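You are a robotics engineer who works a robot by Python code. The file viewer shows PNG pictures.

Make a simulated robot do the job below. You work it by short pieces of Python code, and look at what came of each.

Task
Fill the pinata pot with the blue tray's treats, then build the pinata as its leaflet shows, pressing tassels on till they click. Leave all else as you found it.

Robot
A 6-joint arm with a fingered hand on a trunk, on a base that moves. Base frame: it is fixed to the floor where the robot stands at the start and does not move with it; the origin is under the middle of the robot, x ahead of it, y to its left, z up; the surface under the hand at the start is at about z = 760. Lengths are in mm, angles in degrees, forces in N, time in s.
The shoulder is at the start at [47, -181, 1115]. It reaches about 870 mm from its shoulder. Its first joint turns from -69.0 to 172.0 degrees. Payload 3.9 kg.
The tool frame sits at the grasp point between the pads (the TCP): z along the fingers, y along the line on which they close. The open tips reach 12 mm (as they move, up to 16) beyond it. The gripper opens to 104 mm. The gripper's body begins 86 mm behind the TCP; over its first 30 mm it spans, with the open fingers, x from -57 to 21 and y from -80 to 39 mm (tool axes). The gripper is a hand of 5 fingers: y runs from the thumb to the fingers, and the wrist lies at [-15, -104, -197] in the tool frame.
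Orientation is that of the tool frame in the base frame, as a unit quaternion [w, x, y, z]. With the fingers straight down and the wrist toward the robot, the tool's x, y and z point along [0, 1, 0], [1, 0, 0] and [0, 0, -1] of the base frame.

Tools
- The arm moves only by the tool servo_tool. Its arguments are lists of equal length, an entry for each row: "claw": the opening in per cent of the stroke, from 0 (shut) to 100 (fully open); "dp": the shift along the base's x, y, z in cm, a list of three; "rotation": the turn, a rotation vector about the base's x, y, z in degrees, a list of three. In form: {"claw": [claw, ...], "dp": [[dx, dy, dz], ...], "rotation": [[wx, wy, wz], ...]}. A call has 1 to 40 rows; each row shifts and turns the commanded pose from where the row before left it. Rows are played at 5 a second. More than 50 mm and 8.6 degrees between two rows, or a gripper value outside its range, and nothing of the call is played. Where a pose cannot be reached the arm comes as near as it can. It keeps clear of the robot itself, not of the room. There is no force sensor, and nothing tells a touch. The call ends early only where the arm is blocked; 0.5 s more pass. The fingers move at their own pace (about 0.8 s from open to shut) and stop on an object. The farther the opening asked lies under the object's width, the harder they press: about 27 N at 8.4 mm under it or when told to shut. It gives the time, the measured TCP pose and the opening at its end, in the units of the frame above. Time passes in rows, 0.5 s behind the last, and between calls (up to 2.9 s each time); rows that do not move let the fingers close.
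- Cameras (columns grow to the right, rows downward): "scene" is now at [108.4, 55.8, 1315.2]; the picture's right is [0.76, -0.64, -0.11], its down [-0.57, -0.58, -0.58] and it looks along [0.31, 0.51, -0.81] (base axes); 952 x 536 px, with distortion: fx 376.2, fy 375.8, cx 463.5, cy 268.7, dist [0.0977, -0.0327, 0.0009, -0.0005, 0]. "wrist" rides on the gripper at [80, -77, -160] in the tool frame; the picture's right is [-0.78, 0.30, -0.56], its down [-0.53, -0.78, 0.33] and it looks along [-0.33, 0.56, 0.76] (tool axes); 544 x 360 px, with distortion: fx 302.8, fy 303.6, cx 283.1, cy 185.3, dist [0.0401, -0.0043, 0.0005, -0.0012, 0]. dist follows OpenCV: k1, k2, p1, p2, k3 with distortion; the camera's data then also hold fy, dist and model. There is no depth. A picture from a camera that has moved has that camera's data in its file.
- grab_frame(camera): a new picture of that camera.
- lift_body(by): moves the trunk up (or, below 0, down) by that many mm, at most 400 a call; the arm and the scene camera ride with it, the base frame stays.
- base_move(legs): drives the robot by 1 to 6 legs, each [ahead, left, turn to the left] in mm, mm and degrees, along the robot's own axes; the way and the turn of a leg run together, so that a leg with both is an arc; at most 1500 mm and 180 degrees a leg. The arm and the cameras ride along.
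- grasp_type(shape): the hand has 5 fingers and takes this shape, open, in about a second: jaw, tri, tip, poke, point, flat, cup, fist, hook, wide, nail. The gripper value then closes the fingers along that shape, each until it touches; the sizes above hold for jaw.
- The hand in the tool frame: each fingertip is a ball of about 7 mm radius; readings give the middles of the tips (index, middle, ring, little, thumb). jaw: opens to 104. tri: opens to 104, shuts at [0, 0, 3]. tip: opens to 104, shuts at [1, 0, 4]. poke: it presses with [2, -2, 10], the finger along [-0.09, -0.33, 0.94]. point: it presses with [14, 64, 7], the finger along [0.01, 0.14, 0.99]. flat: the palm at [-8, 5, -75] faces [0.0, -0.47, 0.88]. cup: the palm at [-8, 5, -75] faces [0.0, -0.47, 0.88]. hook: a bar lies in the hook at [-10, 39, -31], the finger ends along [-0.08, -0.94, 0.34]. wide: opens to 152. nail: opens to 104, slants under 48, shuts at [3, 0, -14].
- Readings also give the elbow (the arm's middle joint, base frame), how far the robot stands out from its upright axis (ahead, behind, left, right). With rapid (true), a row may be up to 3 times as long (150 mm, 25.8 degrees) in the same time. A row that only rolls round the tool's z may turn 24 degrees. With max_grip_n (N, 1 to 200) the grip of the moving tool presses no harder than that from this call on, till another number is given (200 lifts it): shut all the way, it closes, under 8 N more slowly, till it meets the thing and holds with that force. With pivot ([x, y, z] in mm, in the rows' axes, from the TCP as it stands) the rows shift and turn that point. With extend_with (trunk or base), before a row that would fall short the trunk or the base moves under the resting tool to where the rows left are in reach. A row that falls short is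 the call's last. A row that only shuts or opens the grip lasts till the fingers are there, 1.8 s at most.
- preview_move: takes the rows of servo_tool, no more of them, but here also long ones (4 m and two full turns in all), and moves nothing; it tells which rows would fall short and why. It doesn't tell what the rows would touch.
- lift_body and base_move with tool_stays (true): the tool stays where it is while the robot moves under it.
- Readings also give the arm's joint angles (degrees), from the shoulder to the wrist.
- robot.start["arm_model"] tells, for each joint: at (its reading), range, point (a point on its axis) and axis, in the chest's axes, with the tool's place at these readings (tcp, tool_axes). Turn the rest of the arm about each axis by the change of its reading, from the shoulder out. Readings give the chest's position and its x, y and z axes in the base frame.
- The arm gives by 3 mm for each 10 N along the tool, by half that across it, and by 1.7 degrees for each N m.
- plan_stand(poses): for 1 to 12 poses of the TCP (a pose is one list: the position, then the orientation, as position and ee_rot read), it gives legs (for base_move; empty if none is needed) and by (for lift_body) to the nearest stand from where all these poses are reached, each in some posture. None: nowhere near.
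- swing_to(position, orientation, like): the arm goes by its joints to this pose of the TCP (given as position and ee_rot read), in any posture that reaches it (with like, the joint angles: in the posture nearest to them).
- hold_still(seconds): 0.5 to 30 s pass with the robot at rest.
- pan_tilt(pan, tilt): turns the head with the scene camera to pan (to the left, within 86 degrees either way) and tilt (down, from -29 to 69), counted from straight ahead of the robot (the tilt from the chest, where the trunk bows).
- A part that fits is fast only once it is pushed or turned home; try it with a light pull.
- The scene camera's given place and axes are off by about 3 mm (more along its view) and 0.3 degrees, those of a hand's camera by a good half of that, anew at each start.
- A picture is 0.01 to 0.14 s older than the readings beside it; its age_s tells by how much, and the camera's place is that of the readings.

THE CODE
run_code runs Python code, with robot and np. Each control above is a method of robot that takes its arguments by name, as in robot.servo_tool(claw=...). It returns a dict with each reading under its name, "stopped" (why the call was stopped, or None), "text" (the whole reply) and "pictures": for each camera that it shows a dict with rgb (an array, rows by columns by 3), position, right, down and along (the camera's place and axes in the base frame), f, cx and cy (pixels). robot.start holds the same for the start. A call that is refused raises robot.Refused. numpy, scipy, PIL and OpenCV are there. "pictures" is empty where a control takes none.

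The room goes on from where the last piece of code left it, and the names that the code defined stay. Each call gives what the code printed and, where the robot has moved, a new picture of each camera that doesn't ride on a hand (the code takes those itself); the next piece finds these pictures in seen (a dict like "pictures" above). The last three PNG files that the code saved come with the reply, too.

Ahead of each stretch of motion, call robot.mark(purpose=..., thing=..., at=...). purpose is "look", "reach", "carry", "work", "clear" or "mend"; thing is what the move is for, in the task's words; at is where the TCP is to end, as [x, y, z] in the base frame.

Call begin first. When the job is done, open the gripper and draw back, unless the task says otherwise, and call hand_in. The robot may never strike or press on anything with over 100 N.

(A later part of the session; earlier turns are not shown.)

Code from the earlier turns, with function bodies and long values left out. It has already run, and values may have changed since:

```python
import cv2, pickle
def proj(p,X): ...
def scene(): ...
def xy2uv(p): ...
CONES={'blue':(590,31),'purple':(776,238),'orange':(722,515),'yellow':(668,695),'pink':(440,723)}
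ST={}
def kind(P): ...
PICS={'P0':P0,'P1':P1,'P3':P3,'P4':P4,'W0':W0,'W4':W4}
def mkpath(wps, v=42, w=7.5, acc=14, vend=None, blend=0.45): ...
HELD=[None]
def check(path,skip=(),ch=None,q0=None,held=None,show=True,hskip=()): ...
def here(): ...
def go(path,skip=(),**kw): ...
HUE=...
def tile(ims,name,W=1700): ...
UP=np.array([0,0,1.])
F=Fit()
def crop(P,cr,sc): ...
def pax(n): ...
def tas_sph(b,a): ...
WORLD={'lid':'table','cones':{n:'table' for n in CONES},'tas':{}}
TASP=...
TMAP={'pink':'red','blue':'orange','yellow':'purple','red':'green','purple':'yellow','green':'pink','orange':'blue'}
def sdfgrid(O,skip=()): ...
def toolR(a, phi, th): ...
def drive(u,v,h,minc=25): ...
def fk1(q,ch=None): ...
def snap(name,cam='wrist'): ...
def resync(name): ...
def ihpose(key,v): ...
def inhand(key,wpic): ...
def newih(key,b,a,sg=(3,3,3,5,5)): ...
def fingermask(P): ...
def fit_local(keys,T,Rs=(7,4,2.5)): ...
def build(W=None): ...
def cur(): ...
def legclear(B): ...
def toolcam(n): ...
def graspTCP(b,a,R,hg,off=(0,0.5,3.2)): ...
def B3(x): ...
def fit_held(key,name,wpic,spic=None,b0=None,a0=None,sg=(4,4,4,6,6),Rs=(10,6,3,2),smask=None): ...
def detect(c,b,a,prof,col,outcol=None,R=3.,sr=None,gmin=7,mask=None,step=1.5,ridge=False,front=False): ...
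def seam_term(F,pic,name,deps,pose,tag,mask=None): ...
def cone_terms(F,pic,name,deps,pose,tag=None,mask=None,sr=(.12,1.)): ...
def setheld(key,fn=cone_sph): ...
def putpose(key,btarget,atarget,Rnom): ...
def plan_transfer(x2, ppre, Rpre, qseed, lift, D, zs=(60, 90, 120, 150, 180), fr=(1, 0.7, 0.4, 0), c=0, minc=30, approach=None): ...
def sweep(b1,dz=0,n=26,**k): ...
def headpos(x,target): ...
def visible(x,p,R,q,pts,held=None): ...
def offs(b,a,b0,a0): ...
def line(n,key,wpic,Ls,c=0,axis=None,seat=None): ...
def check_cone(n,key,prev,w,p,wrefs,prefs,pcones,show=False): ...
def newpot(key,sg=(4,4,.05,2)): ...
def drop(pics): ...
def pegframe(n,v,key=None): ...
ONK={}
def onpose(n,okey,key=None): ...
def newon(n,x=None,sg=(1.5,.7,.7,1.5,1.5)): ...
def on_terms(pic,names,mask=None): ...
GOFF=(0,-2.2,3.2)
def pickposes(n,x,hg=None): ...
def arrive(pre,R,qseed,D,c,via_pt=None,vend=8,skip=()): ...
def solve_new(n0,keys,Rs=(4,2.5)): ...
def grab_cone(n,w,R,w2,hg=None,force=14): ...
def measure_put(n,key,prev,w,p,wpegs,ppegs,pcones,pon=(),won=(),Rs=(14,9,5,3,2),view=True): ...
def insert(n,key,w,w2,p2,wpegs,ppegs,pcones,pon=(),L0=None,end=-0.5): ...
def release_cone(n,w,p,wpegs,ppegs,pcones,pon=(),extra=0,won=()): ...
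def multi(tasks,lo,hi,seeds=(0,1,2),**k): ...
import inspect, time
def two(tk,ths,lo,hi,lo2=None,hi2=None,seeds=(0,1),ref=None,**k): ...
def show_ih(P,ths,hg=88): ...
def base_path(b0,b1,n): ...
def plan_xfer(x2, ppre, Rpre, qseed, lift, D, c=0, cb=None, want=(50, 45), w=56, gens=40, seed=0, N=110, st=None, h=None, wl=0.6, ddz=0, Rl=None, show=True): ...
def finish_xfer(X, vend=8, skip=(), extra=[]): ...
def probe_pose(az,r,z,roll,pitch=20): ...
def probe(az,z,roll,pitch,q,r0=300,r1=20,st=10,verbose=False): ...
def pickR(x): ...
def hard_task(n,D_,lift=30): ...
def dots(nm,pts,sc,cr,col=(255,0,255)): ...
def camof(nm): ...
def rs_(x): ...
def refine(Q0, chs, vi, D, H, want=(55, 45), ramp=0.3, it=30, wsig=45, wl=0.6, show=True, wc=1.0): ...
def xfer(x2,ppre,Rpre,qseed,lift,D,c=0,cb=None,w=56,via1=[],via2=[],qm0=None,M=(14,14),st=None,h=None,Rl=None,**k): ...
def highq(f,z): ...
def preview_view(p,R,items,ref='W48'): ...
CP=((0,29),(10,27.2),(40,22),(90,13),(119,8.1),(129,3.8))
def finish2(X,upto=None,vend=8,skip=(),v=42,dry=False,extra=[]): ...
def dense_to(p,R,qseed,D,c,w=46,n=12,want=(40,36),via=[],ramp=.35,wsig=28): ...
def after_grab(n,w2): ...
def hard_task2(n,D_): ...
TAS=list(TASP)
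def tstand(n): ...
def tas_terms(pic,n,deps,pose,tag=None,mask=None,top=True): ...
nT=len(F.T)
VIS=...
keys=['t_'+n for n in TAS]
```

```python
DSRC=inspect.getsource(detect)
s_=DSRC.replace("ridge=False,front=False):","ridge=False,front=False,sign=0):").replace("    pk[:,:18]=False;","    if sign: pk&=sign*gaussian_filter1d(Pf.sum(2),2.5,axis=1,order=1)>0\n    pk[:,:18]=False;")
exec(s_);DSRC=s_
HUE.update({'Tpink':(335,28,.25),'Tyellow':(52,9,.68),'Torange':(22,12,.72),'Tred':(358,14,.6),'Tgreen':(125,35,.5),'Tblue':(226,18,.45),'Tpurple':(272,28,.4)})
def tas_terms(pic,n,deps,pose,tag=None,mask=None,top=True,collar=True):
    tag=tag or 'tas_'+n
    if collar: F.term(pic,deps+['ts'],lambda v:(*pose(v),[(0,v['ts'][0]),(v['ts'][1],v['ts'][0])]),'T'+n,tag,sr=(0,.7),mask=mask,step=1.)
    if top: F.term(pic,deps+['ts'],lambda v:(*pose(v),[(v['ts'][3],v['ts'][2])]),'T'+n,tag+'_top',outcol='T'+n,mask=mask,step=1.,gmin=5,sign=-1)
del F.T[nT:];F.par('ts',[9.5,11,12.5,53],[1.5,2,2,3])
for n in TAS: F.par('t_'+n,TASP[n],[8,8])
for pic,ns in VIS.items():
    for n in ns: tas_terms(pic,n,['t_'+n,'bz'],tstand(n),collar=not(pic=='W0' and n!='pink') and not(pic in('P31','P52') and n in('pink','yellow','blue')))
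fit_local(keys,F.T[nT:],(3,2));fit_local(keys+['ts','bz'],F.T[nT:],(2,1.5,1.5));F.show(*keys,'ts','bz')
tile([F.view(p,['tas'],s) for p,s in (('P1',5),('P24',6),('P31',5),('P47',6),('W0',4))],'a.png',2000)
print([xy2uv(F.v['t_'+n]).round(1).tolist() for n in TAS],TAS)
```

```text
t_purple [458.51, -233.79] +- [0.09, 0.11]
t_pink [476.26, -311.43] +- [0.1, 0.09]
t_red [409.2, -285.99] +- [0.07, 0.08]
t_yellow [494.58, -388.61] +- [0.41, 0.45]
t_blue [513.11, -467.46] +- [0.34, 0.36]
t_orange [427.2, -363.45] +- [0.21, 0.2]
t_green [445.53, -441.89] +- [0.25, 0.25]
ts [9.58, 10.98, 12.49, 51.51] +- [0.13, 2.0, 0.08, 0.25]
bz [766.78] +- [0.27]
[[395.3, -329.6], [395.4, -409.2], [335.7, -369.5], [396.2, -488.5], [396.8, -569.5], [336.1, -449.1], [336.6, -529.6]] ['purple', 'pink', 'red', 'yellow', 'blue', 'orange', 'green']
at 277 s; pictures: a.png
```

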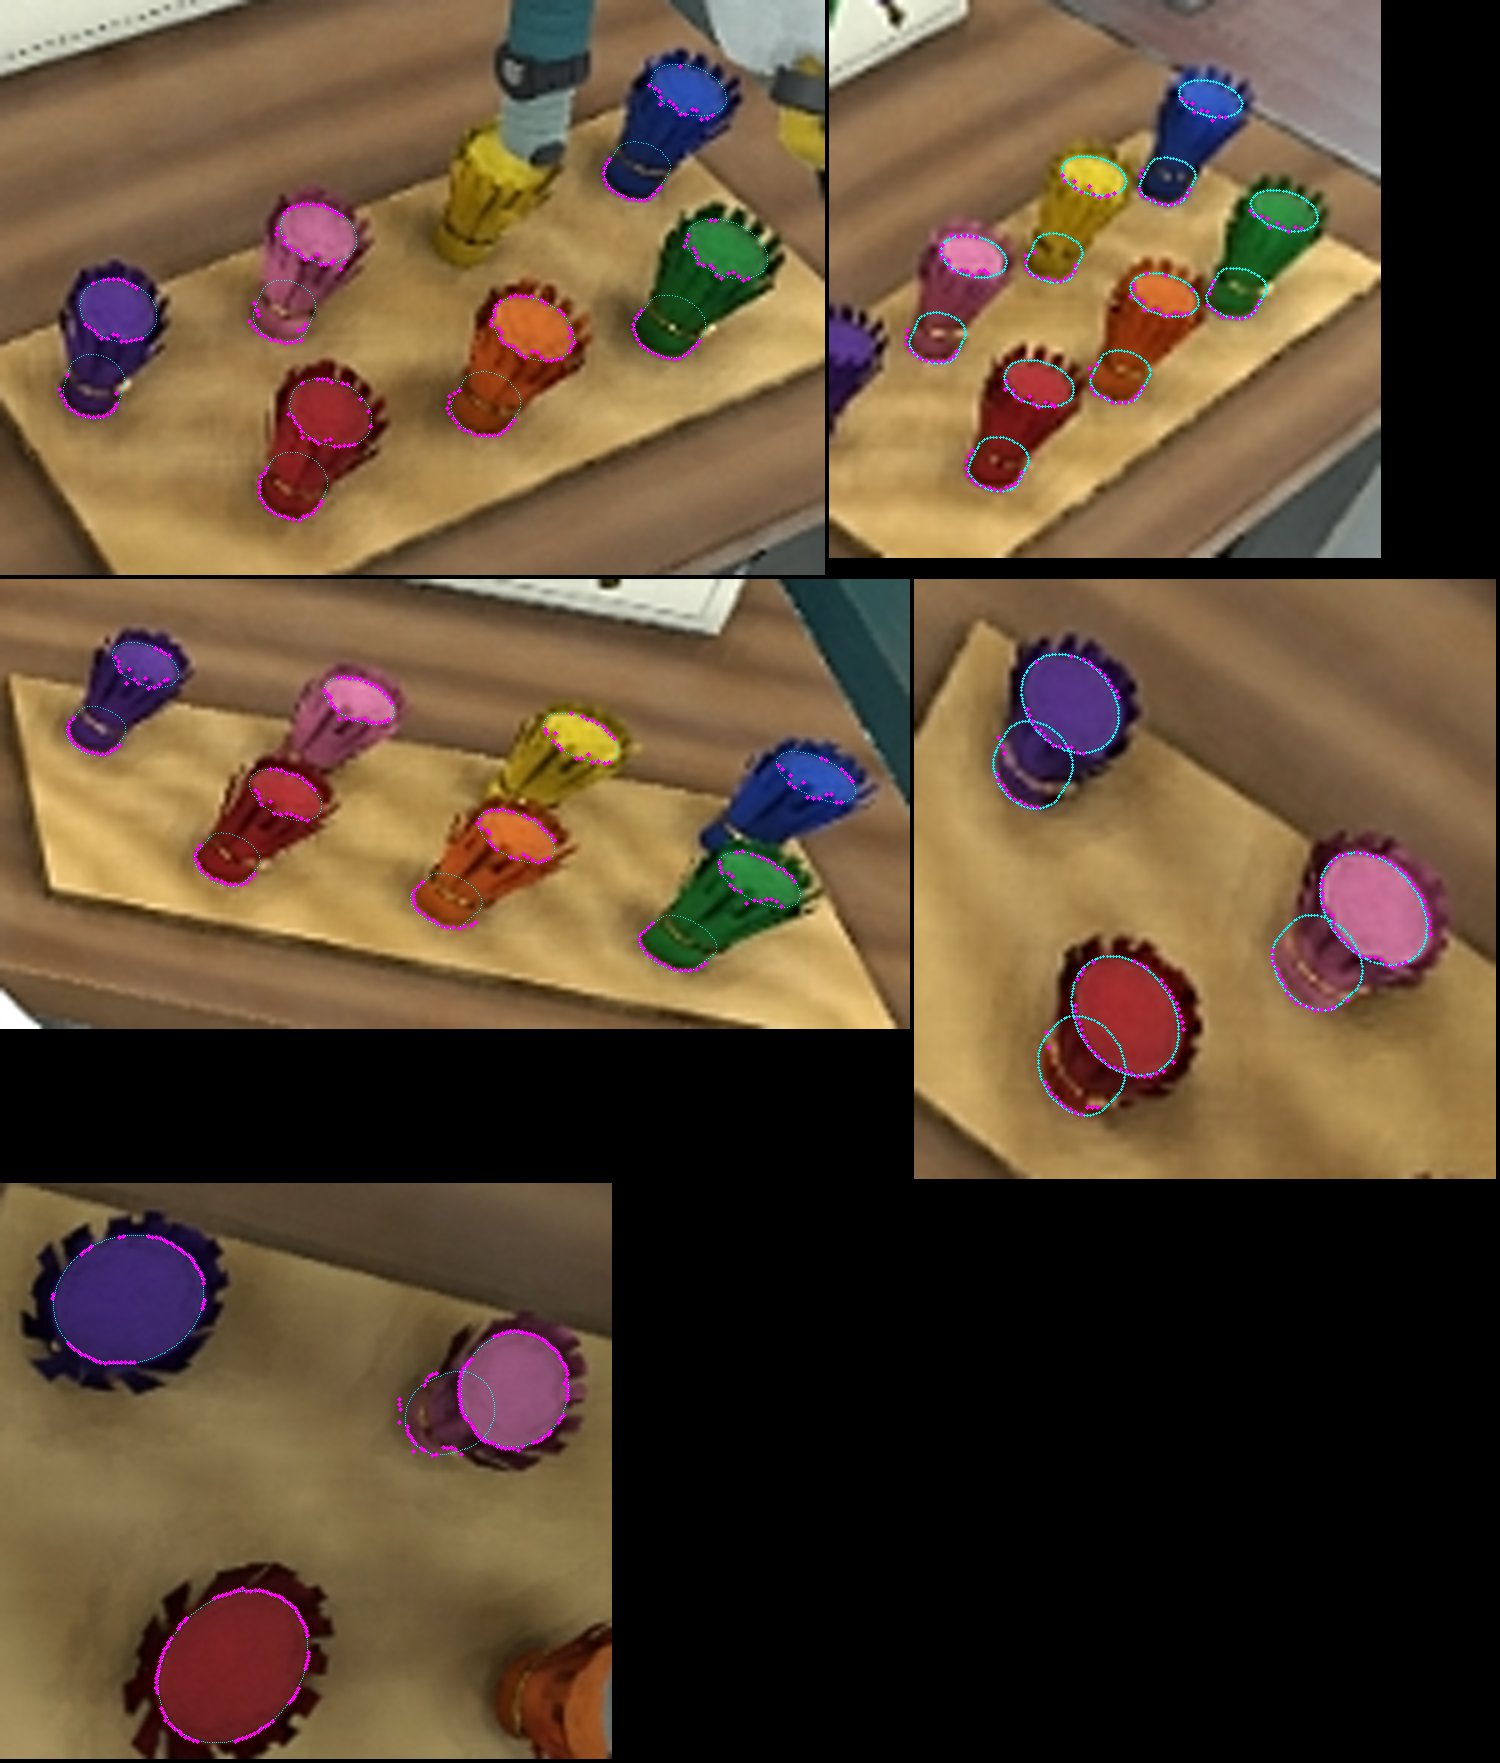

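```python
for n in TAS: TASP[n]=F.v['t_'+n].copy()
HT=36.;CONE_OF={t:c for c,t in TMAP.items()};dz=cur()[3];print(cur(),ST['q'])
def conetip(cn,v=None):
    v=v or F.v;b,a=onpose(cn,ONK[cn])(v);return b+a*v['cs'][2],a
def tas_tasks(t,on=()):
    cn=CONE_OF[t];W={'lid':'on','cones':{n:'on' for n in CONES},'tas':{**{x:'on' for x in on},t:None}};D_=sdfgrid(build(W));b0=np.r_[F.v['t_'+t],F.v['bz'][0]];s0,a=conetip(cn)
    def fpick(x): R=toolR(UP,x[5],x[4]);g=graspTCP(b0,UP,R,HT,GOFF);return [(g,R),(g+[0,0,70],R)]
    def fput(x): R=toolR(a,x[6],x[4]);g=graspTCP(s0,a,R,HT,GOFF);return [(g,R),(g+a*45,R)]
    return [(fpick,D_,48),(fput,D_,44)]
t0=time.time();PUT={}
for cn in ('blue','orange','yellow'):
    tk=tas_tasks(TMAP[cn])
    for th in (30,50,65):
        print('=====',cn,th);PUT[cn,th]=multi([tk[1]],[-350,-300,-20,dz,th,0,-180],[22,950,125,dz,th,0,180],seeds=(0,1,2),ref=(np.array([-100,-200,50,dz]),np.array([10,50,0,90,70,-55,-60])),wq=.02,wd=.003)
print(time.time()-t0)
```

```text
[-243.5  -16.6   45.3  110.3] [  35.7   28.2    0.    52.7  129.   -43.9 -100.5]
===== blue 30
  alts [([18, 373, 96, 110, 30, 0, 22], np.float64(-11.1)), ([18, 384, 95, 110, 30, 0, 45], np.float64(-18.5))]
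x [22.0, 402.0, 90.0, 110.0, 30.0, 0.0, 9.0] score -7.1
     q [-4, 77, 0, 61, 70, -108, -11] margin,arm,hand (7.0, 44.0, 28.0)
     q [79, 55, 0, 14, -15, -91, -44] margin,arm,hand (-3.0, 67.0, 57.0)
===== blue 50
  alts [([-31, 471, 86, 110, 50, 0, 10], np.float64(9.5)), ([-15, 362, 89, 110, 50, 0, 31], np.float64(8.3))]
x [-24.0, 456.0, 82.0, 110.0, 50.0, 0.0, 22.0] score 9.9
     q [4, 71, 0, 67, 54, -102, -36] margin,arm,hand (13.0, 39.0, 28.0)
     q [42, 57, 0, 37, 16, -103, -58] margin,arm,hand (12.0, 90.0, 64.0)
===== blue 65
  alts [([-66, 610, 70, 110, 65, 0, 14], np.float64(19.9)), ([-62, 541, 73, 110, 65, 0, 26], np.float64(19.6))]
x [-65.0, 606.0, 73.0, 110.0, 65.0, 0.0, 11.0] score 20.2
     q [4, 65, 0, 64, 29, -91, -50] margin,arm,hand (22.0, 90.0, 27.0)
     q [33, 55, 0, 42, 6, -87, -66] margin,arm,hand (22.0, 90.0, 63.0)
===== orange 30
  alts [([-300, 740, 67, 110, 30, 0, -26], np.float64(26.4)), ([-316, 697, 70, 110, 30, 0, -30], np.float64(26.4))]
x [-315.0, 703.0, 70.0, 110.0, 30.0, 0.0, -27.0] score 26.4
     q [5, 57, 0, 67, 4, -75, -49] margin,arm,hand (36.0, 90.0, 29.0)
     q [15, 52, 0, 66, -2, -80, -54] margin,arm,hand (35.0, 90.0, 66.0)
===== orange 50
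  alts [([-330, 466, 86, 110, 50, 0, -12], np.float64(26.8)), ([-323, 604, 73, 110, 50, 0, -4], np.float64(26.8))]
x [-321.0, 389.0, 94.0, 110.0, 50.0, 0.0, -13.0] score 26.8
     q [2, 59, 0, 67, 7, -79, -53] margin,arm,hand (33.0, 90.0, 28.0)
     q [17, 52, 0, 59, -3, -80, -62] margin,arm,hand (35.0, 90.0, 64.0)
===== orange 65
  alts [([-312, 323, 91, 110, 65, 0, 10], np.float64(27.1)), ([-232, 215, 91, 110, 65, 0, -2], np.float64(27.0))]
x [-268.0, 209.0, 104.0, 110.0, 65.0, 0.0, 1.0] score 27.2
     q [2, 60, 0, 72, 15, -80, -62] margin,arm,hand (32.0, 90.0, 27.0)
     q [19, 52, 0, 62, 4, -81, -72] margin,arm,hand (34.0, 90.0, 63.0)
===== yellow 30
  alts [([22, -19, 77, 110, 30, 0, 91], np.float64(23.0)), ([22, -29, 77, 110, 30, 0, 96], np.float64(22.8))]
x [22.0, -24.0, 77.0, 110.0, 30.0, 0.0, 92.0] score 23.1
     q [16, 66, 0, 64, 104, -69, -14] margin,arm,hand (32.0, 90.0, 29.0)
     q [32, 62, 0, 48, 95, -81, -21] margin,arm,hand (22.0, 62.0, 63.0)
===== yellow 50
  alts [([22, -99, 72, 110, 50, 0, 116], np.float64(29.0)), ([22, -130, 75, 110, 50, 0, 114], np.float64(29.0))]
x [22.0, -126.0, 75.0, 110.0, 50.0, 0.0, 118.0] score 29.0
     q [18, 53, 0, 78, 87, -50, -28] margin,arm,hand (42.0, 90.0, 27.0)
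     q [25, 55, 0, 68, 91, -56, -35] margin,arm,hand (42.0, 90.0, 64.0)
===== yellow 65
  alts [([15, -115, 69, 110, 65, 0, 127], np.float64(29.2)), ([7, -112, 69, 110, 65, 0, 127], np.float64(29.2))]
x [22.0, -92.0, 67.0, 110.0, 65.0, 0.0, 126.0] score 29.2
     q [15, 44, 0, 89, 72, -41, -32] margin,arm,hand (33.0, 86.0, 26.0)
     q [20, 48, 0, 82, 80, -44, -39] margin,arm,hand (36.0, 70.0, 62.0)
137.18559074401855
at 277 s; pictures: none, as the robot has not moved
```

```python
def tas_tasks(t,on=(),back=30):
    cn=CONE_OF[t];W={'lid':'on','cones':{n:'on' for n in CONES},'tas':{**{x:'on' for x in on},t:None}};D_=sdfgrid(build(W));b0=np.r_[F.v['t_'+t],F.v['bz'][0]];s0,a=conetip(cn)
    def fpick(x): R=toolR(UP,x[5],x[4]);g=graspTCP(b0,UP,R,HT,GOFF);return [(g,R),(g+[0,0,70],R)]
    def fput(x): R=toolR(a,x[6],x[4]);g=graspTCP(s0,a,R,HT,GOFF);return [(g,R),(g+a*back,R)]
    return [(fpick,D_,48),(fput,D_,44)]
tk=tas_tasks('green');t0=time.time()
print('single');bS=multi(tk,[-400,-500,-30,dz,20,-60,60],[20,200,100,dz,55,200,240],seeds=(0,1,2),ref=(cur(),ST['q']),wq=.03)
oT=two(tk,(30,45),[-400,-800,-30,dz,0,-60,60],[20,300,100,dz,0,200,240],seeds=(0,1),wd=.008,cap=25)
print(time.time()-t0)
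```

```text
single
  alts [([-165, 154, 19, 110, 20, 2, 138], np.float64(8.6)), ([-282, -82, 41, 110, 31, -7, 122], np.float64(7.9))]
x [-240.0, 35.0, 27.0, 110.0, 25.0, 65.0, 116.0] score 9.5
     q [15, 59, 0, 47, 91, -55, -96] margin,arm,hand (24.0, 90.0, 9.0)
     q [4, 69, 0, 62, 99, -53, -84] margin,arm,hand (27.0, 90.0, 48.0)
     q [38, 10, 0, 68, 49, -49, -5] margin,arm,hand (16.0, 90.0, 29.0)
     q [38, 13, 0, 70, 52, -51, -4] margin,arm,hand (19.0, 90.0, 52.0)
== theta 30
  alts [([-339, -334, 47, 110, 30, 133, 172], np.float64(22.8))]
x [-254.0, -224.0, 36.0, 110.0, 30.0, 132.0, 173.0] score 22.9
     q [10, 56, 0, 64, 101, -83, -131] margin,arm,hand (32.0, 90.0, 21.0)
     q [4, 66, 0, 75, 111, -81, -124] margin,arm,hand (34.0, 90.0, 52.0)
  alts [([-201, -79, 41, 110, 30, 158, 177], np.float64(24.4))]
x [-217.0, -129.0, 46.0, 110.0, 30.0, -46.0, 179.0] score 24.5
     q [29, 25, 0, 59, 129, -44, -112] margin,arm,hand (31.0, 90.0, 29.0)
     q [26, 29, 0, 64, 130, -43, -109] margin,arm,hand (34.0, 83.0, 52.0)
== theta 45
  alts [([-214, -179, 24, 110, 45, 130, 86], np.float64(23.2))]
x [-308.0, -268.0, 33.0, 110.0, 45.0, 130.0, 206.0] score 23.2
     q [22, 45, 0, 56, 95, -79, -142] margin,arm,hand (30.0, 90.0, 21.0)
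     q [18, 52, 0, 70, 101, -78, -131] margin,arm,hand (37.0, 90.0, 53.0)
  alts [([-215, 63, 32, 110, 45, 192, 174], np.float64(23.5))]
x [-252.0, 53.0, 33.0, 110.0, 45.0, 54.0, 172.0] score 23.7
     q [30, 26, 0, 59, 129, -41, -113] margin,arm,hand (32.0, 90.0, 28.0)
     q [28, 30, 0, 61, 130, -41, -110] margin,arm,hand (33.0, 90.0, 50.0)
69.36320543289185
at 277 s; pictures: none, as the robot has not moved
```

```python
TP=((0,9.6),(11,9.6),(30,11),(52,12.5),(55,16.5));ims=[]
for th in (20,30,45,60):
    a_=np.array([-np.sin(np.radians(th)),0,-np.cos(np.radians(th))]);b_=np.array(GOFF)-a_*HT
    im=preview_view(np.zeros(3),np.eye(3),[(b_,a_,TP,'lime'),(b_-a_*(119+16),a_,CP,'red')],'W69');ims.append(cv2.resize(im[170:330,120:370],None,fx=3.6,fy=3.6))
tile(ims,'a.png',1900)
```

```text
at 277 s; pictures: a.png
```

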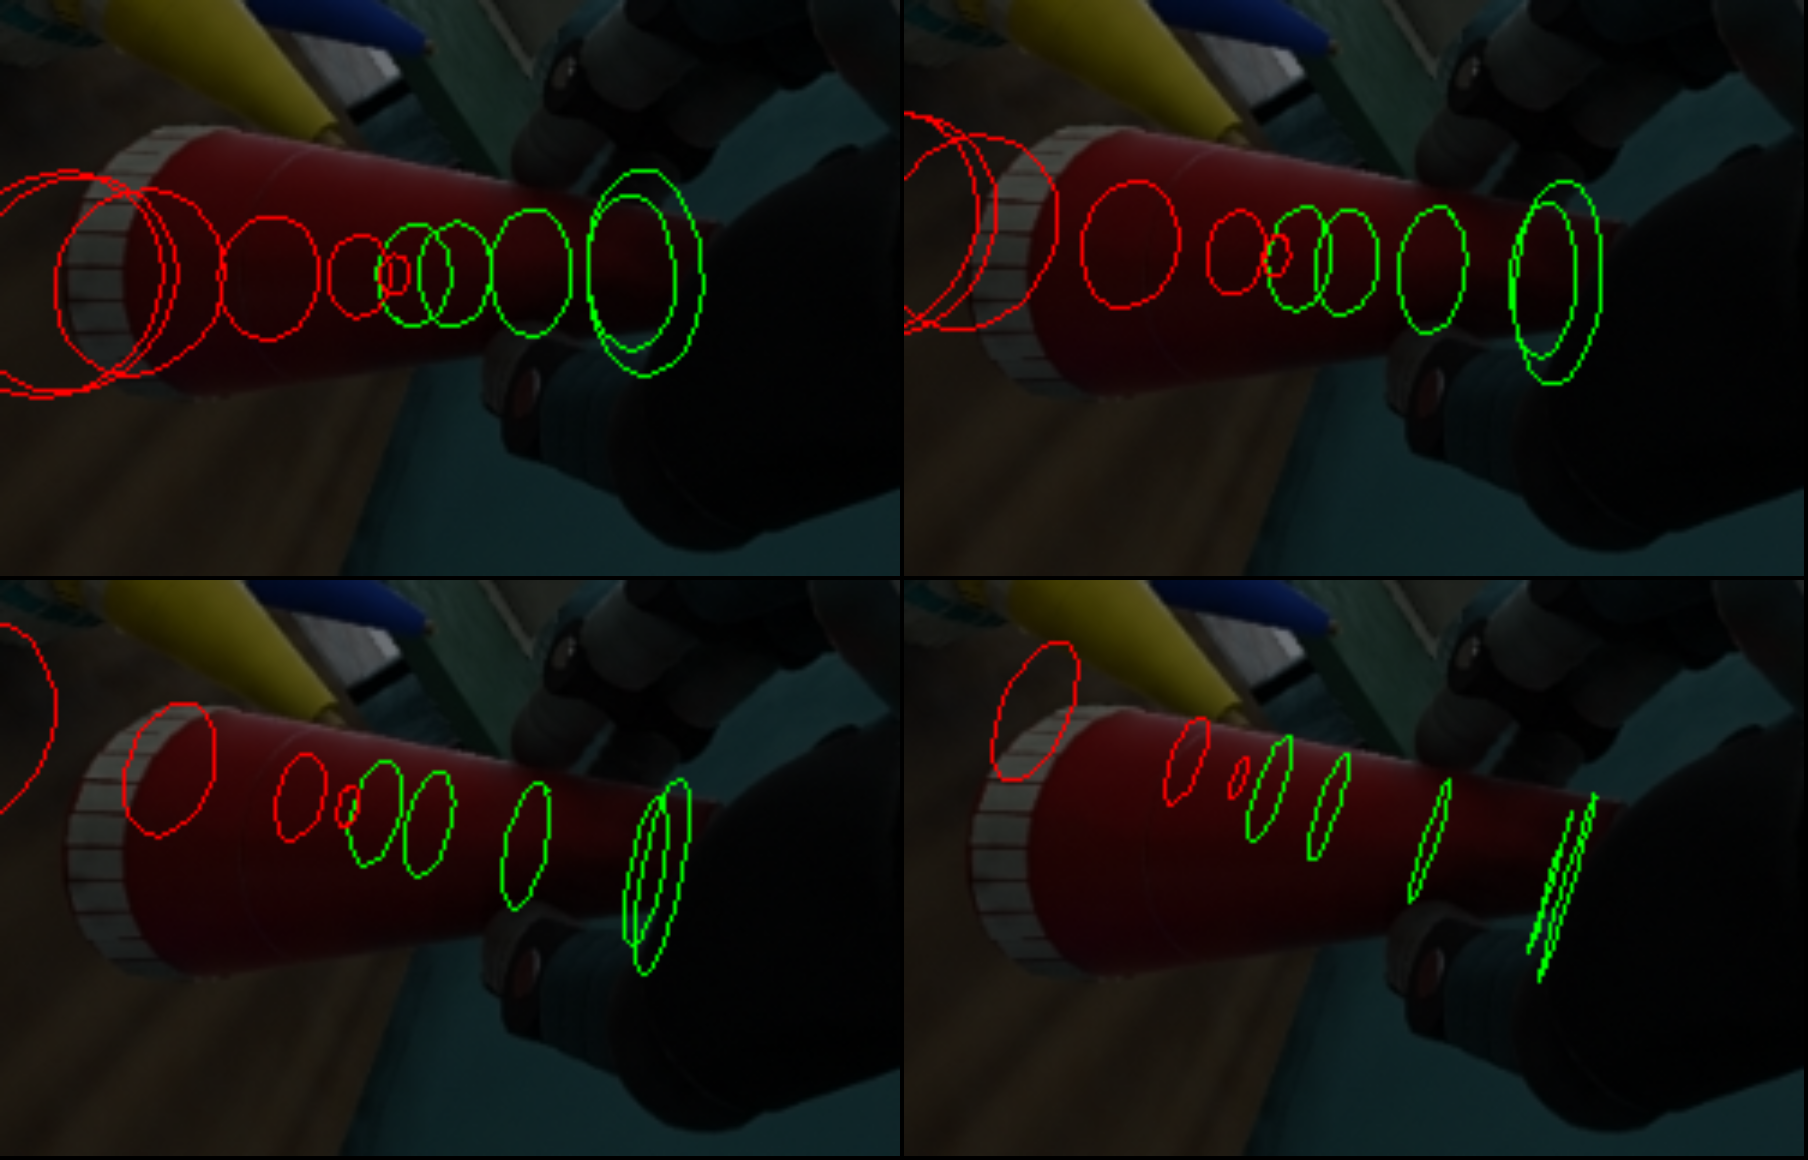

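```python
def tas_pick(t,x):
    R=toolR(UP,x[5],x[4]);g=graspTCP(np.r_[F.v['t_'+t],F.v['bz'][0]],UP,R,HT,GOFF);return g,R,g-R[:,2]*22+[0,0,32]
b1,b2=oT[30];g,Rk,pre=tas_pick('green',b1[0]);OB=build();D=sdfgrid(OB);HELD[0]=None
X=xfer(b1[0],pre,Rk,b1[2][1][0],pax('red')*52,D,c=48,cb=48,w=50,qm0=[highq(0,950),highq(.5,950),highq(1,950)])
check(X['p1']);sweep(B3(b1[0]),n=60,state=(*fk1(X['qm']),X['qm'],ST['ch'],ST['b']));print(X['P'].round().astype(int).tolist()[::3])
print(visible(b1[0],pre,Rk,X['qp'],[g,g-UP*30]))
```

```text
cost 695 len 635 direct 613 margin 32.0 sig 65.0
  arm  [90, 90, 90, 90, 90, 90, 90, 90, 90, 90, 90, 90, 90, 90, 90, 90, 90, 90, 90, 90, 90, 90, 90, 90, 90, 90, 90, 90, 90, 90, 90, 90, 90, 90, 90, 90, 90, 90, 90, 90]
  hand [22, 35, 44, 55, 66, 78, 91, 104, 111, 111, 111, 111, 111, 111, 105, 102, 86, 69, 56, 49, 49, 56, 49, 47, 53, 52, 49, 49, 49, 50, 52, 51, 49, 46, 44, 41, 38, 34, 30, 27]
  ql [ 32.  34.   0.  57. 132. -45. -97.] qm [  15.   60.    0.   71.  122.  -73. -112.] qp [   6.   67.    0.   76.  113.  -78. -125.] 
  mid [434.8 -54.6 898. ] after [ 464.8 -364.1  898. ]
rows 12 ikerr 0.0 at 11 margin 32.0 at 2 maxdq 5.0 qend [  15.   60.    0.   71.  122.  -73. -112.] 
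  near [((11, 0), 'hand_cone_red')]
sweep ('tas_pink', 47) legs 308 max u -243
[[484, 157, 937], [474, 102, 936], [462, 55, 925], [449, 8, 914], [438, -39, 902], [443, -102, 898], [452, -173, 898], [459, -245, 898], [463, -316, 898], [463, -371, 896], [457, -391, 892], [452, -411, 886], [445, -431, 875], [435, -449, 857]]
[2, 20]
at 277 s; pictures: none, as the robot has not moved
```

```python
go(X['p1']);robot.mark(purpose='reach',thing='green tassel',at=g.tolist());drive(*b1[0][:3],minc=35);finish2(X)
snap('W74');snap('P53','scene');n0=len(F.T)
tile([crop(PICS['W74'],(0,0,544,360),2),crop(PICS['W74'],(150,170,330,330),5)],'a.png',2000)
```

```text
rows 12 ikerr 0.0 at 11 margin 32.0 at 2 maxdq 5.0 qend [  15.   60.    0.   71.  122.  -73. -112.] 
  near [((11, 0), 'hand_cone_red')]
t 280.1 p [434.8 -54.7 898.9] err [ 0.  -0.1  0.9] [ 0.2 -0.5  0. ] w 50.9 q [  14.   62.    0.   73.  123.  -71. -112.] stopped None
sweep ('tas_pink', 48) legs 308 max u -243
base [-196.7 -274.6   36.1] uv [-252.6 -224.2] p [ 465.7 -362.5  899.2] stopped None t 282.7 out [507.0, 304.0, 290.0, 665.0]
rows 7 ikerr 0.0 at 6 margin 37.0 at 6 maxdq 3.0 qend [   6.   67.    0.   75.  113.  -78. -126.] 
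  near [((27, 6), 'hand_tas_green'), ((44, 6), 'hand_tas_blue')]
t 284.5 p [ 433.4 -449.3  856.5] err [-1.3 -0.6 -0.1] [-0.2 -0.   0.1] w 50.9 q [   3.   69.    0.   78.  115.  -76. -125.] stopped None
at 284 s; pictures: scene, a.png
```

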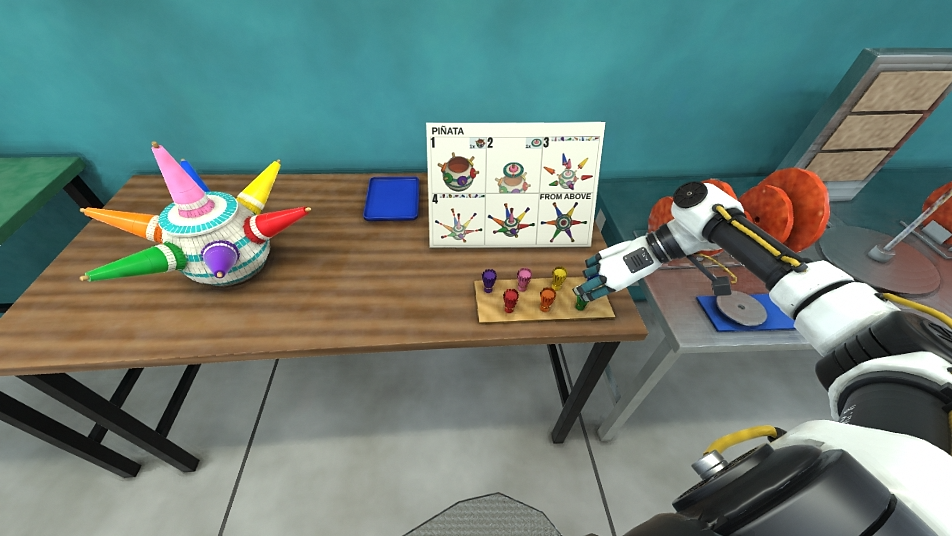

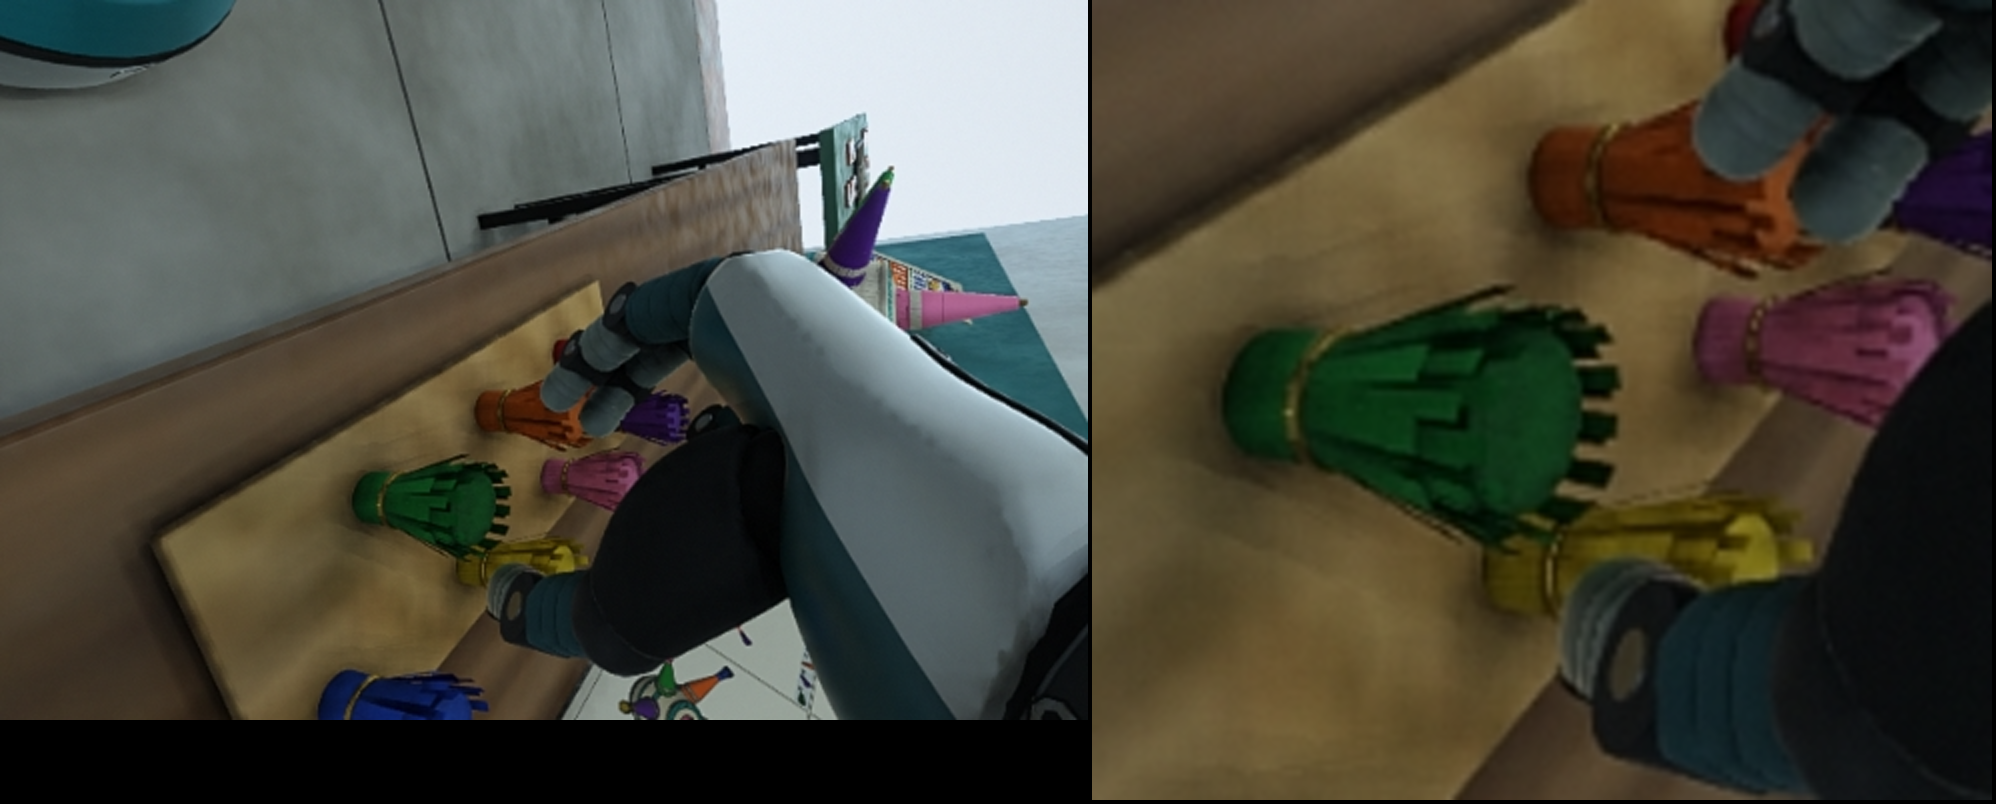

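```python
s_=DSRC.replace("    if ridge:\n","    if ridge=='any':\n        g=np.linalg.norm(gaussian_filter1d(Pf,3.2,axis=1,order=2),axis=2)*16;pk=(g>=np.roll(g,1,1))&(g>np.roll(g,-1,1))&(g>3)&np.roll(inn,11,1)&np.roll(inn,-11,1)\n    elif ridge:\n")
exec(s_);DSRC=s_
F.par('tr',[13.,10.],[2,1])
def ring_term(pic,n,deps,pose,tag=None,mask=None): F.term(pic,deps+['tr'],lambda v:(*pose(v),[tuple(v['tr'])]),'T'+n,(tag or 'tas_'+n)+'_ring',ridge='any',front=1e-6,mask=mask,step=1.)
def tas_all(pic,n,deps,pose,tag=None,mask=None,top=True):
    tas_terms(pic,n,deps,pose,tag,mask,top)
    if kind(PICS[pic])=='wrist': ring_term(pic,n,deps,pose,tag,mask)
n0=len(F.T);m=fingermask(PICS['W74'])
for n in ('green','orange','pink','yellow','blue'): tas_all('W74',n,['t_'+n,'bz'],tstand(n),mask=m,top=n=='green')
for n in ('purple','pink','red','orange'): tas_terms('P53',n,['t_'+n,'bz'],tstand(n))
solve_new(n0,['W74','P53','tr'],(3,2));F.solve(2);F.detect(1.8,F.T[n0:]);F.solve(2);F.show('W74','P53','ts','tr','bz',*keys)
tile([F.view('W74',None,6,crop=(160,180,330,310)),F.view('P53',None,7)],'a.png',2000)
```

```text
W74 [-0.02, -0.38, -0.1, -0.09, 0.03, -0.0] +- [0.45, 0.42, 0.46, 0.07, 0.07, 0.08]
P53 [-0.01, 0.07, 0.04, 0.01, 0.01, 0.03] +- [0.51, 0.51, 0.54, 0.04, 0.04, 0.08]
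ts [9.93, 10.98, 12.51, 50.84] +- [0.09, 2.0, 0.08, 0.2]
tr [15.26, 10.11] +- [0.52, 0.53]
bz [766.35] +- [0.52]
t_purple [459.39, -233.78] +- [0.35, 0.29]
t_pink [477.2, -311.58] +- [0.38, 0.33]
t_red [409.9, -286.16] +- [0.33, 0.3]
t_yellow [495.47, -389.35] +- [0.49, 0.44]
t_blue [513.33, -467.53] +- [0.44, 0.4]
t_orange [427.73, -363.91] +- [0.36, 0.35]
t_green [445.71, -442.12] +- [0.36, 0.37]
at 284 s; pictures: a.png
```

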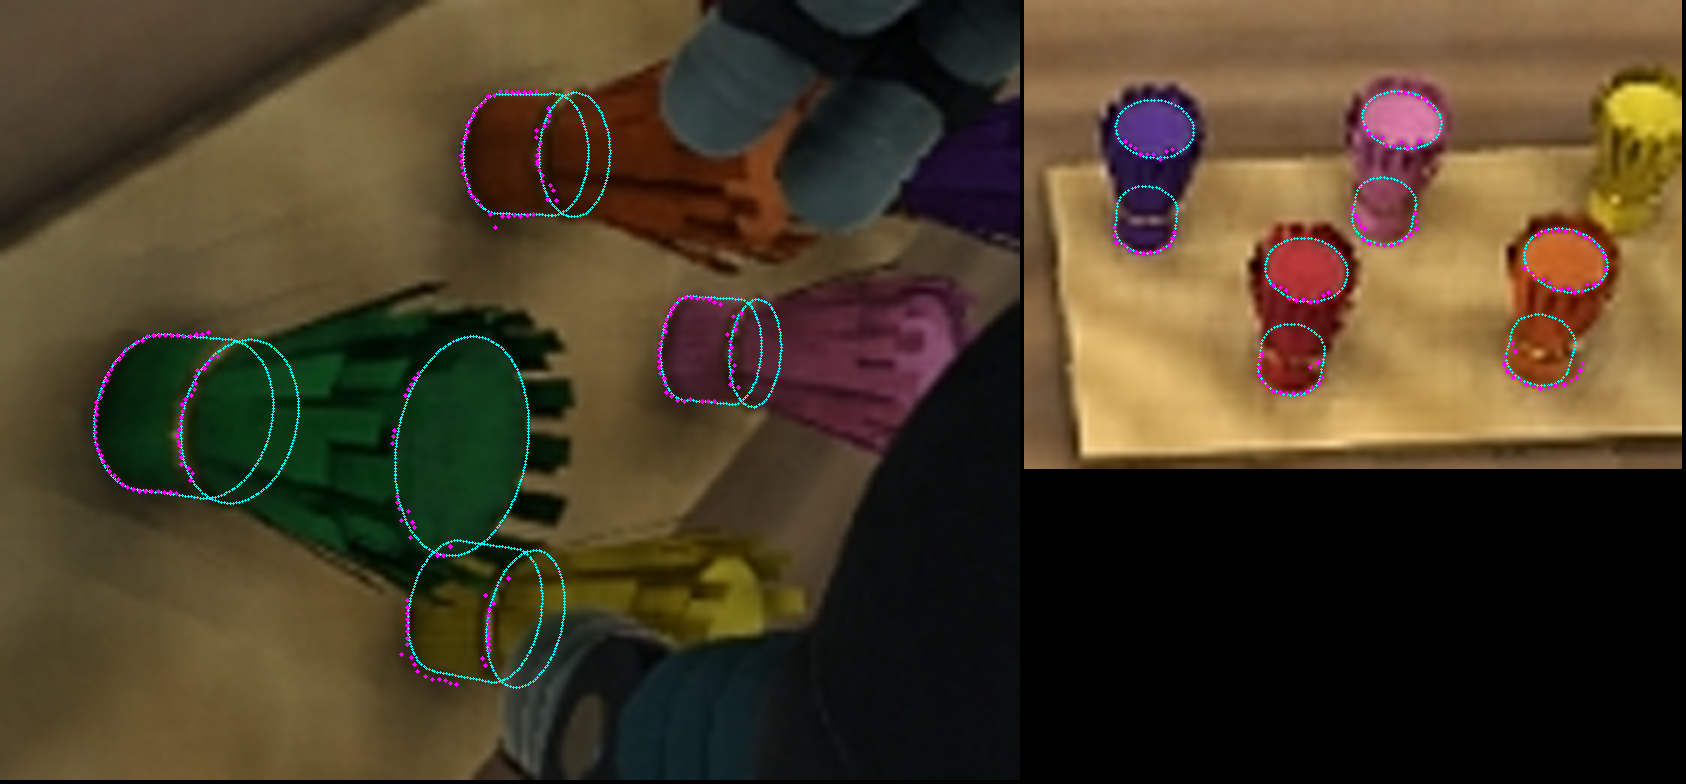

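```python
F.v['ts'][1]=F.m['ts'][1]=14.;F.sg['ts'][1]=.05
def fit_tas(key,t,wpic,spic=None,b0=None,a0=None,sg=(3,3,3,5,5),Rs=(6,4,2.5,1.8),smask=None,stop=False):
    newih(key,b0,a0,sg);n1=len(F.T);tas_all(wpic,t,[key],inhand(key,wpic),'held',mask=fingermask(PICS[wpic]))
    if spic: tas_terms(spic,t,[key,wpic],inhand(key,wpic),'held',mask=smask,top=stop)
    fit_local([key],F.T[n1:],Rs);b,a=ihpose(key,F.v);print(key,'base',b,'tilt',np.degrees(np.arctan2(-a[0],-a[2])).round(1),np.degrees(np.arcsin(a[1])).round(1),'axis at pads',b+a*((np.array([0,0,3.2])-b)@a),'sd',F.sd(key).round(2).tolist())
def grab_tas(t,w,R,w2,force=16,goff=GOFF):
    resync(w);b0=np.r_[F.v['t_'+t],F.v['bz'][0]];g=graspTCP(b0,UP,R,HT,goff)
    go(mkpath([here(),(g-R[:,2]*10+[0,0,6],R,46),(g,R,40)],vend=5)+[(g,R,0)],('tas_'+t,),max_grip_n=force);snap(w2);print(ST['r']['fingertips'])
    p_,R_=PICS[w2]['tcp'];fit_tas('ih_'+w2,t,w2,None,R_.T@(b0-p_),R_.T@UP);b,a=inhand('ih_'+w2,w2)(F.v);print(b,a*57.3,'stood at',b0)
    WORLD['tas'][t]=None;globals()['OB']=build();setheld('ih_'+w2,tas_sph);tile([F.view(w2,None,6,crop=(190,190,370,320))],'a.png');return 'ih_'+w2
k=grab_tas('green','W74',Rk,'W75')
```

```text
true tcp [ 432.7 -449.3  856.4] cmd [ 434.7 -448.7  856.6] [-0.2  0.   0.1]
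rows 6 ikerr 0.0 at 1 margin 32.0 at 4 maxdq 4.0 qend [  14.   57.    0.   66.  101.  -83. -130.] 
  near [((23, 3), 'hand_tas_blue'), ((23, 4), 'hand_tas_orange'), ((29, 5), 'hand_table'), ((36, 5), 'hand_tas_yellow')]
t 287.3 p [ 443.9 -440.4  805.3] err [0.9 1.2 0.2] [-0.1 -0.  -0. ] w 17.1 q [  12.   58.    0.   68.  102.  -82. -129.] stopped None
[[9.1, 14.0, 3.6], [-9.0, 13.7, 3.8], [-25.0, -7.2, -54.9], [-36.0, -8.0, -61.9], [0.0, -19.5, 2.6]]
ih_W75 base [18.1 -1.7 32.5] tilt 29.9 2.7 axis at pads [ 1.  -0.1  2.6] sd [0.7, 0.82, 2.19, 0.93, 1.21]
[ 445.4 -441.4  768.1] [-1.9  2.1 57.2] stood at [ 445.7 -442.1  766.4]
at 287 s; pictures: scene, a.png
```

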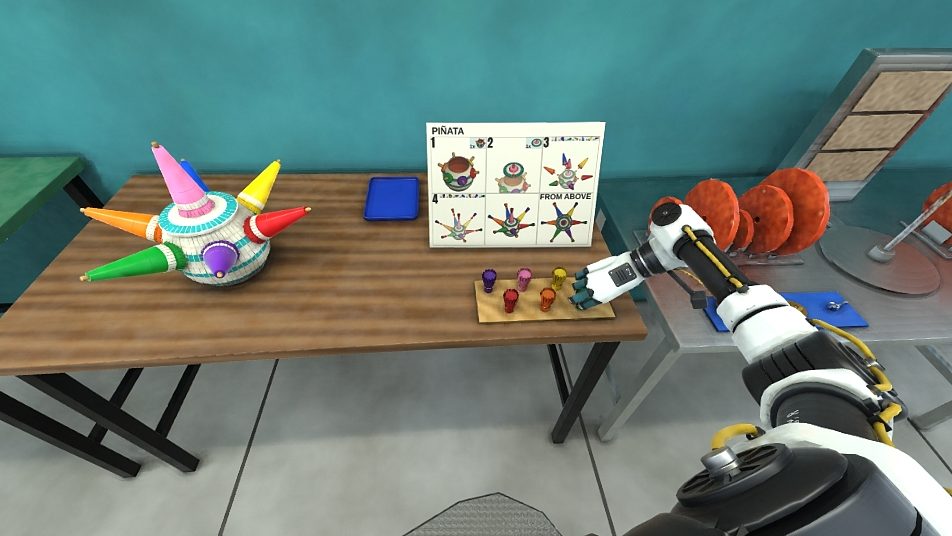

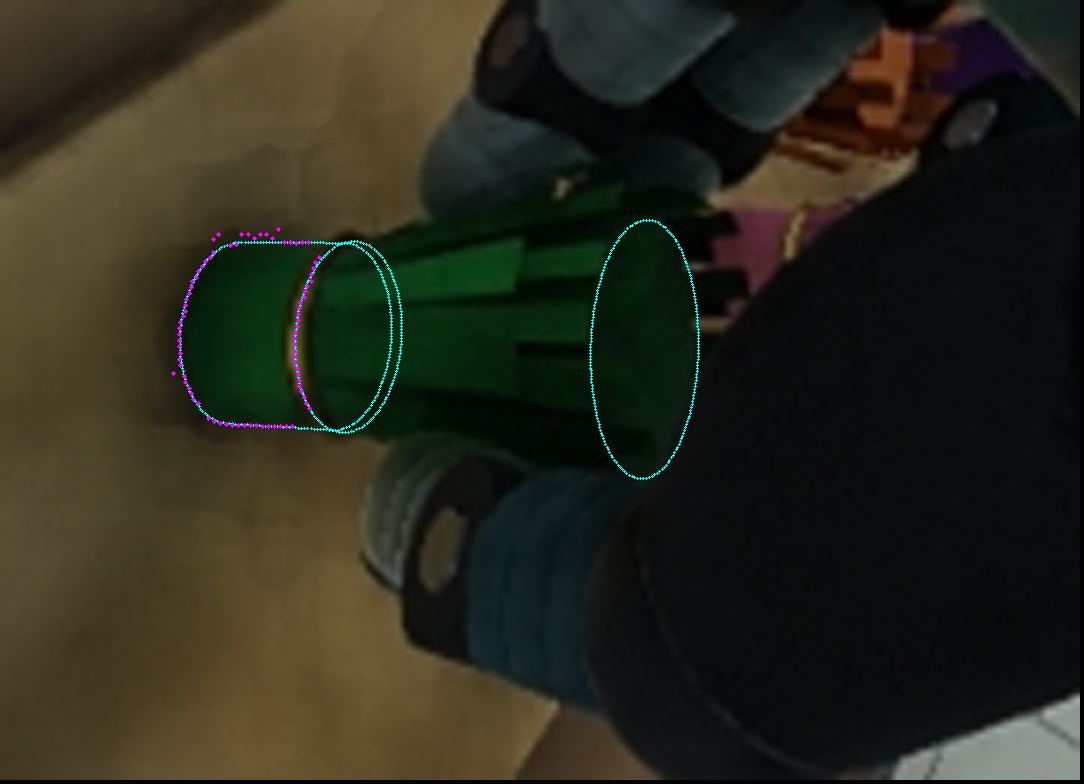

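```python
D=sdfgrid(OB);s0,a=conetip('red');ppre,Rpre=putpose(k,s0+a*28,a,toolR(a,b2[0][6],30))
X=xfer(b2[0],ppre,Rpre,b2[2][1][0],[0,0,30],D,w=20,qm0=[highq(0,930),highq(.5,950),highq(1,950)])
check(X['p1']);sweep(B3(b2[0]),n=60,state=(*fk1(X['qm']),X['qm'],ST['ch'],ST['b']));print(X['P'].round().astype(int).tolist()[::3])
print(visible(b2[0],ppre,Rpre,X['qp'],[s0+a*L for L in (-30,0,10,28,40)]))
```

```text
cost 677 len 611 direct 575 margin 29.0 sig 67.0
  arm  [90, 90, 90, 90, 90, 90, 90, 90, 90, 90, 90, 90, 90, 90, 90, 90, 90, 90, 90, 90, 90, 90, 90, 90, 90, 90, 90, 90, 90, 90, 90, 90, 90, 90, 86, 71, 61, 58, 63, 74]
  hand [33, 41, 43, 43, 44, 44, 45, 44, 44, 44, 45, 45, 46, 48, 50, 49, 45, 45, 48, 52, 47, 44, 46, 50, 58, 67, 79, 98, 108, 97, 89, 85, 86, 86, 93, 87, 79, 56, 35, 15]
  ql [  11.   61.    0.   71.  106.  -82. -127.] qm [  17.   62.    0.   70.  121.  -80. -117.] qp [  32.   29.    0.   60.  135.  -45. -113.] 
  mid [ 456.6 -376.3  912.1] after [ 477.8 -162.2  912.1]
rows 7 ikerr 0.1 at 0 margin 32.0 at 2 maxdq 6.0 qend [  17.   62.    0.   70.  122.  -80. -117.] 
  near [((11, 0), 'held_table'), ((34, 0), 'held_tas_yellow'), ((35, 0), 'held_tas_blue'), ((36, 0), 'hand_table'), ((36, 0), 'hand_tas_yellow'), ((38, 0), 'hand_tas_orange'), ((40, 0), 'hand_tas_blue'), ((40, 0), 'held_tas_orange')]
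sweep ('tas_pink', 44) legs 307 max u -217
[[443, -442, 835], [443, -438, 862], [446, -426, 884], [450, -407, 900], [455, -384, 909], [462, -344, 912], [469, -294, 912], [474, -245, 912], [477, -195, 912], [479, -141, 914], [483, -76, 922], [487, -12, 931], [490, 53, 941], [492, 118, 954]]
[64, 40, 32, 18, 11]
at 287 s; pictures: none, as the robot has not moved
```

```python
robot.mark(purpose='carry',thing='green tassel',at=ppre.tolist())
go(X['p1']);drive(*b2[0][:3],minc=35);finish2(X)
snap('W76');snap('P54','scene');print(ST['r']['fingertips'])
uv=proj(PICS['P54'],s0+a*15).astype(int);tile([crop(PICS['W76'],(90,170,370,330),4),crop(PICS['P54'],(uv[0]-45,uv[1]-30,uv[0]+45,uv[1]+30),9)],'a.png',2000)
```

```text
rows 7 ikerr 0.1 at 0 margin 32.0 at 2 maxdq 6.0 qend [  17.   62.    0.   70.  122.  -80. -117.] 
  near [((11, 0), 'held_table'), ((34, 0), 'held_tas_yellow'), ((35, 0), 'held_tas_blue'), ((36, 0), 'hand_table'), ((36, 0), 'hand_tas_yellow'), ((38, 0), 'hand_tas_orange'), ((40, 0), 'hand_tas_blue'), ((40, 0), 'held_tas_orange')]
t 289.2 p [ 456.8 -374.8  912.3] err [0.2 1.5 0.2] [-0.1 -0.1 -0.2] w 15.2 q [  15.   63.    0.   72.  123.  -78. -116.] stopped None
sweep ('tas_pink', 44) legs 307 max u -217
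base [-184.1 -173.1   46.5] uv [-217.9 -128. ] p [ 478.5 -155.9  911.4] stopped None t 290.8 out [492.0, 317.0, 289.0, 674.0]
rows 11 ikerr 0.0 at 10 margin 29.0 at 10 maxdq 5.0 qend [  32.   29.    0.   61.  135.  -45. -113.] 
  near [((14, 10), 'held_cone_red'), ((41, 10), 'hand_cone_red')]
t 293.5 p [491.6 116.  955. ] err [-0.4 -2.4  0.8] [-0.1 -0.  -0.2] w 15.6 q [  30.   29.    0.   64.  135.  -43. -112.] stopped None
[[7.9, 14.3, 3.7], [-8.6, 12.7, 4.1], [-24.9, -5.3, -66.1], [-36.7, -6.3, -71.4], [0.4, -17.8, 2.2]]
at 294 s; pictures: scene, a.png
```

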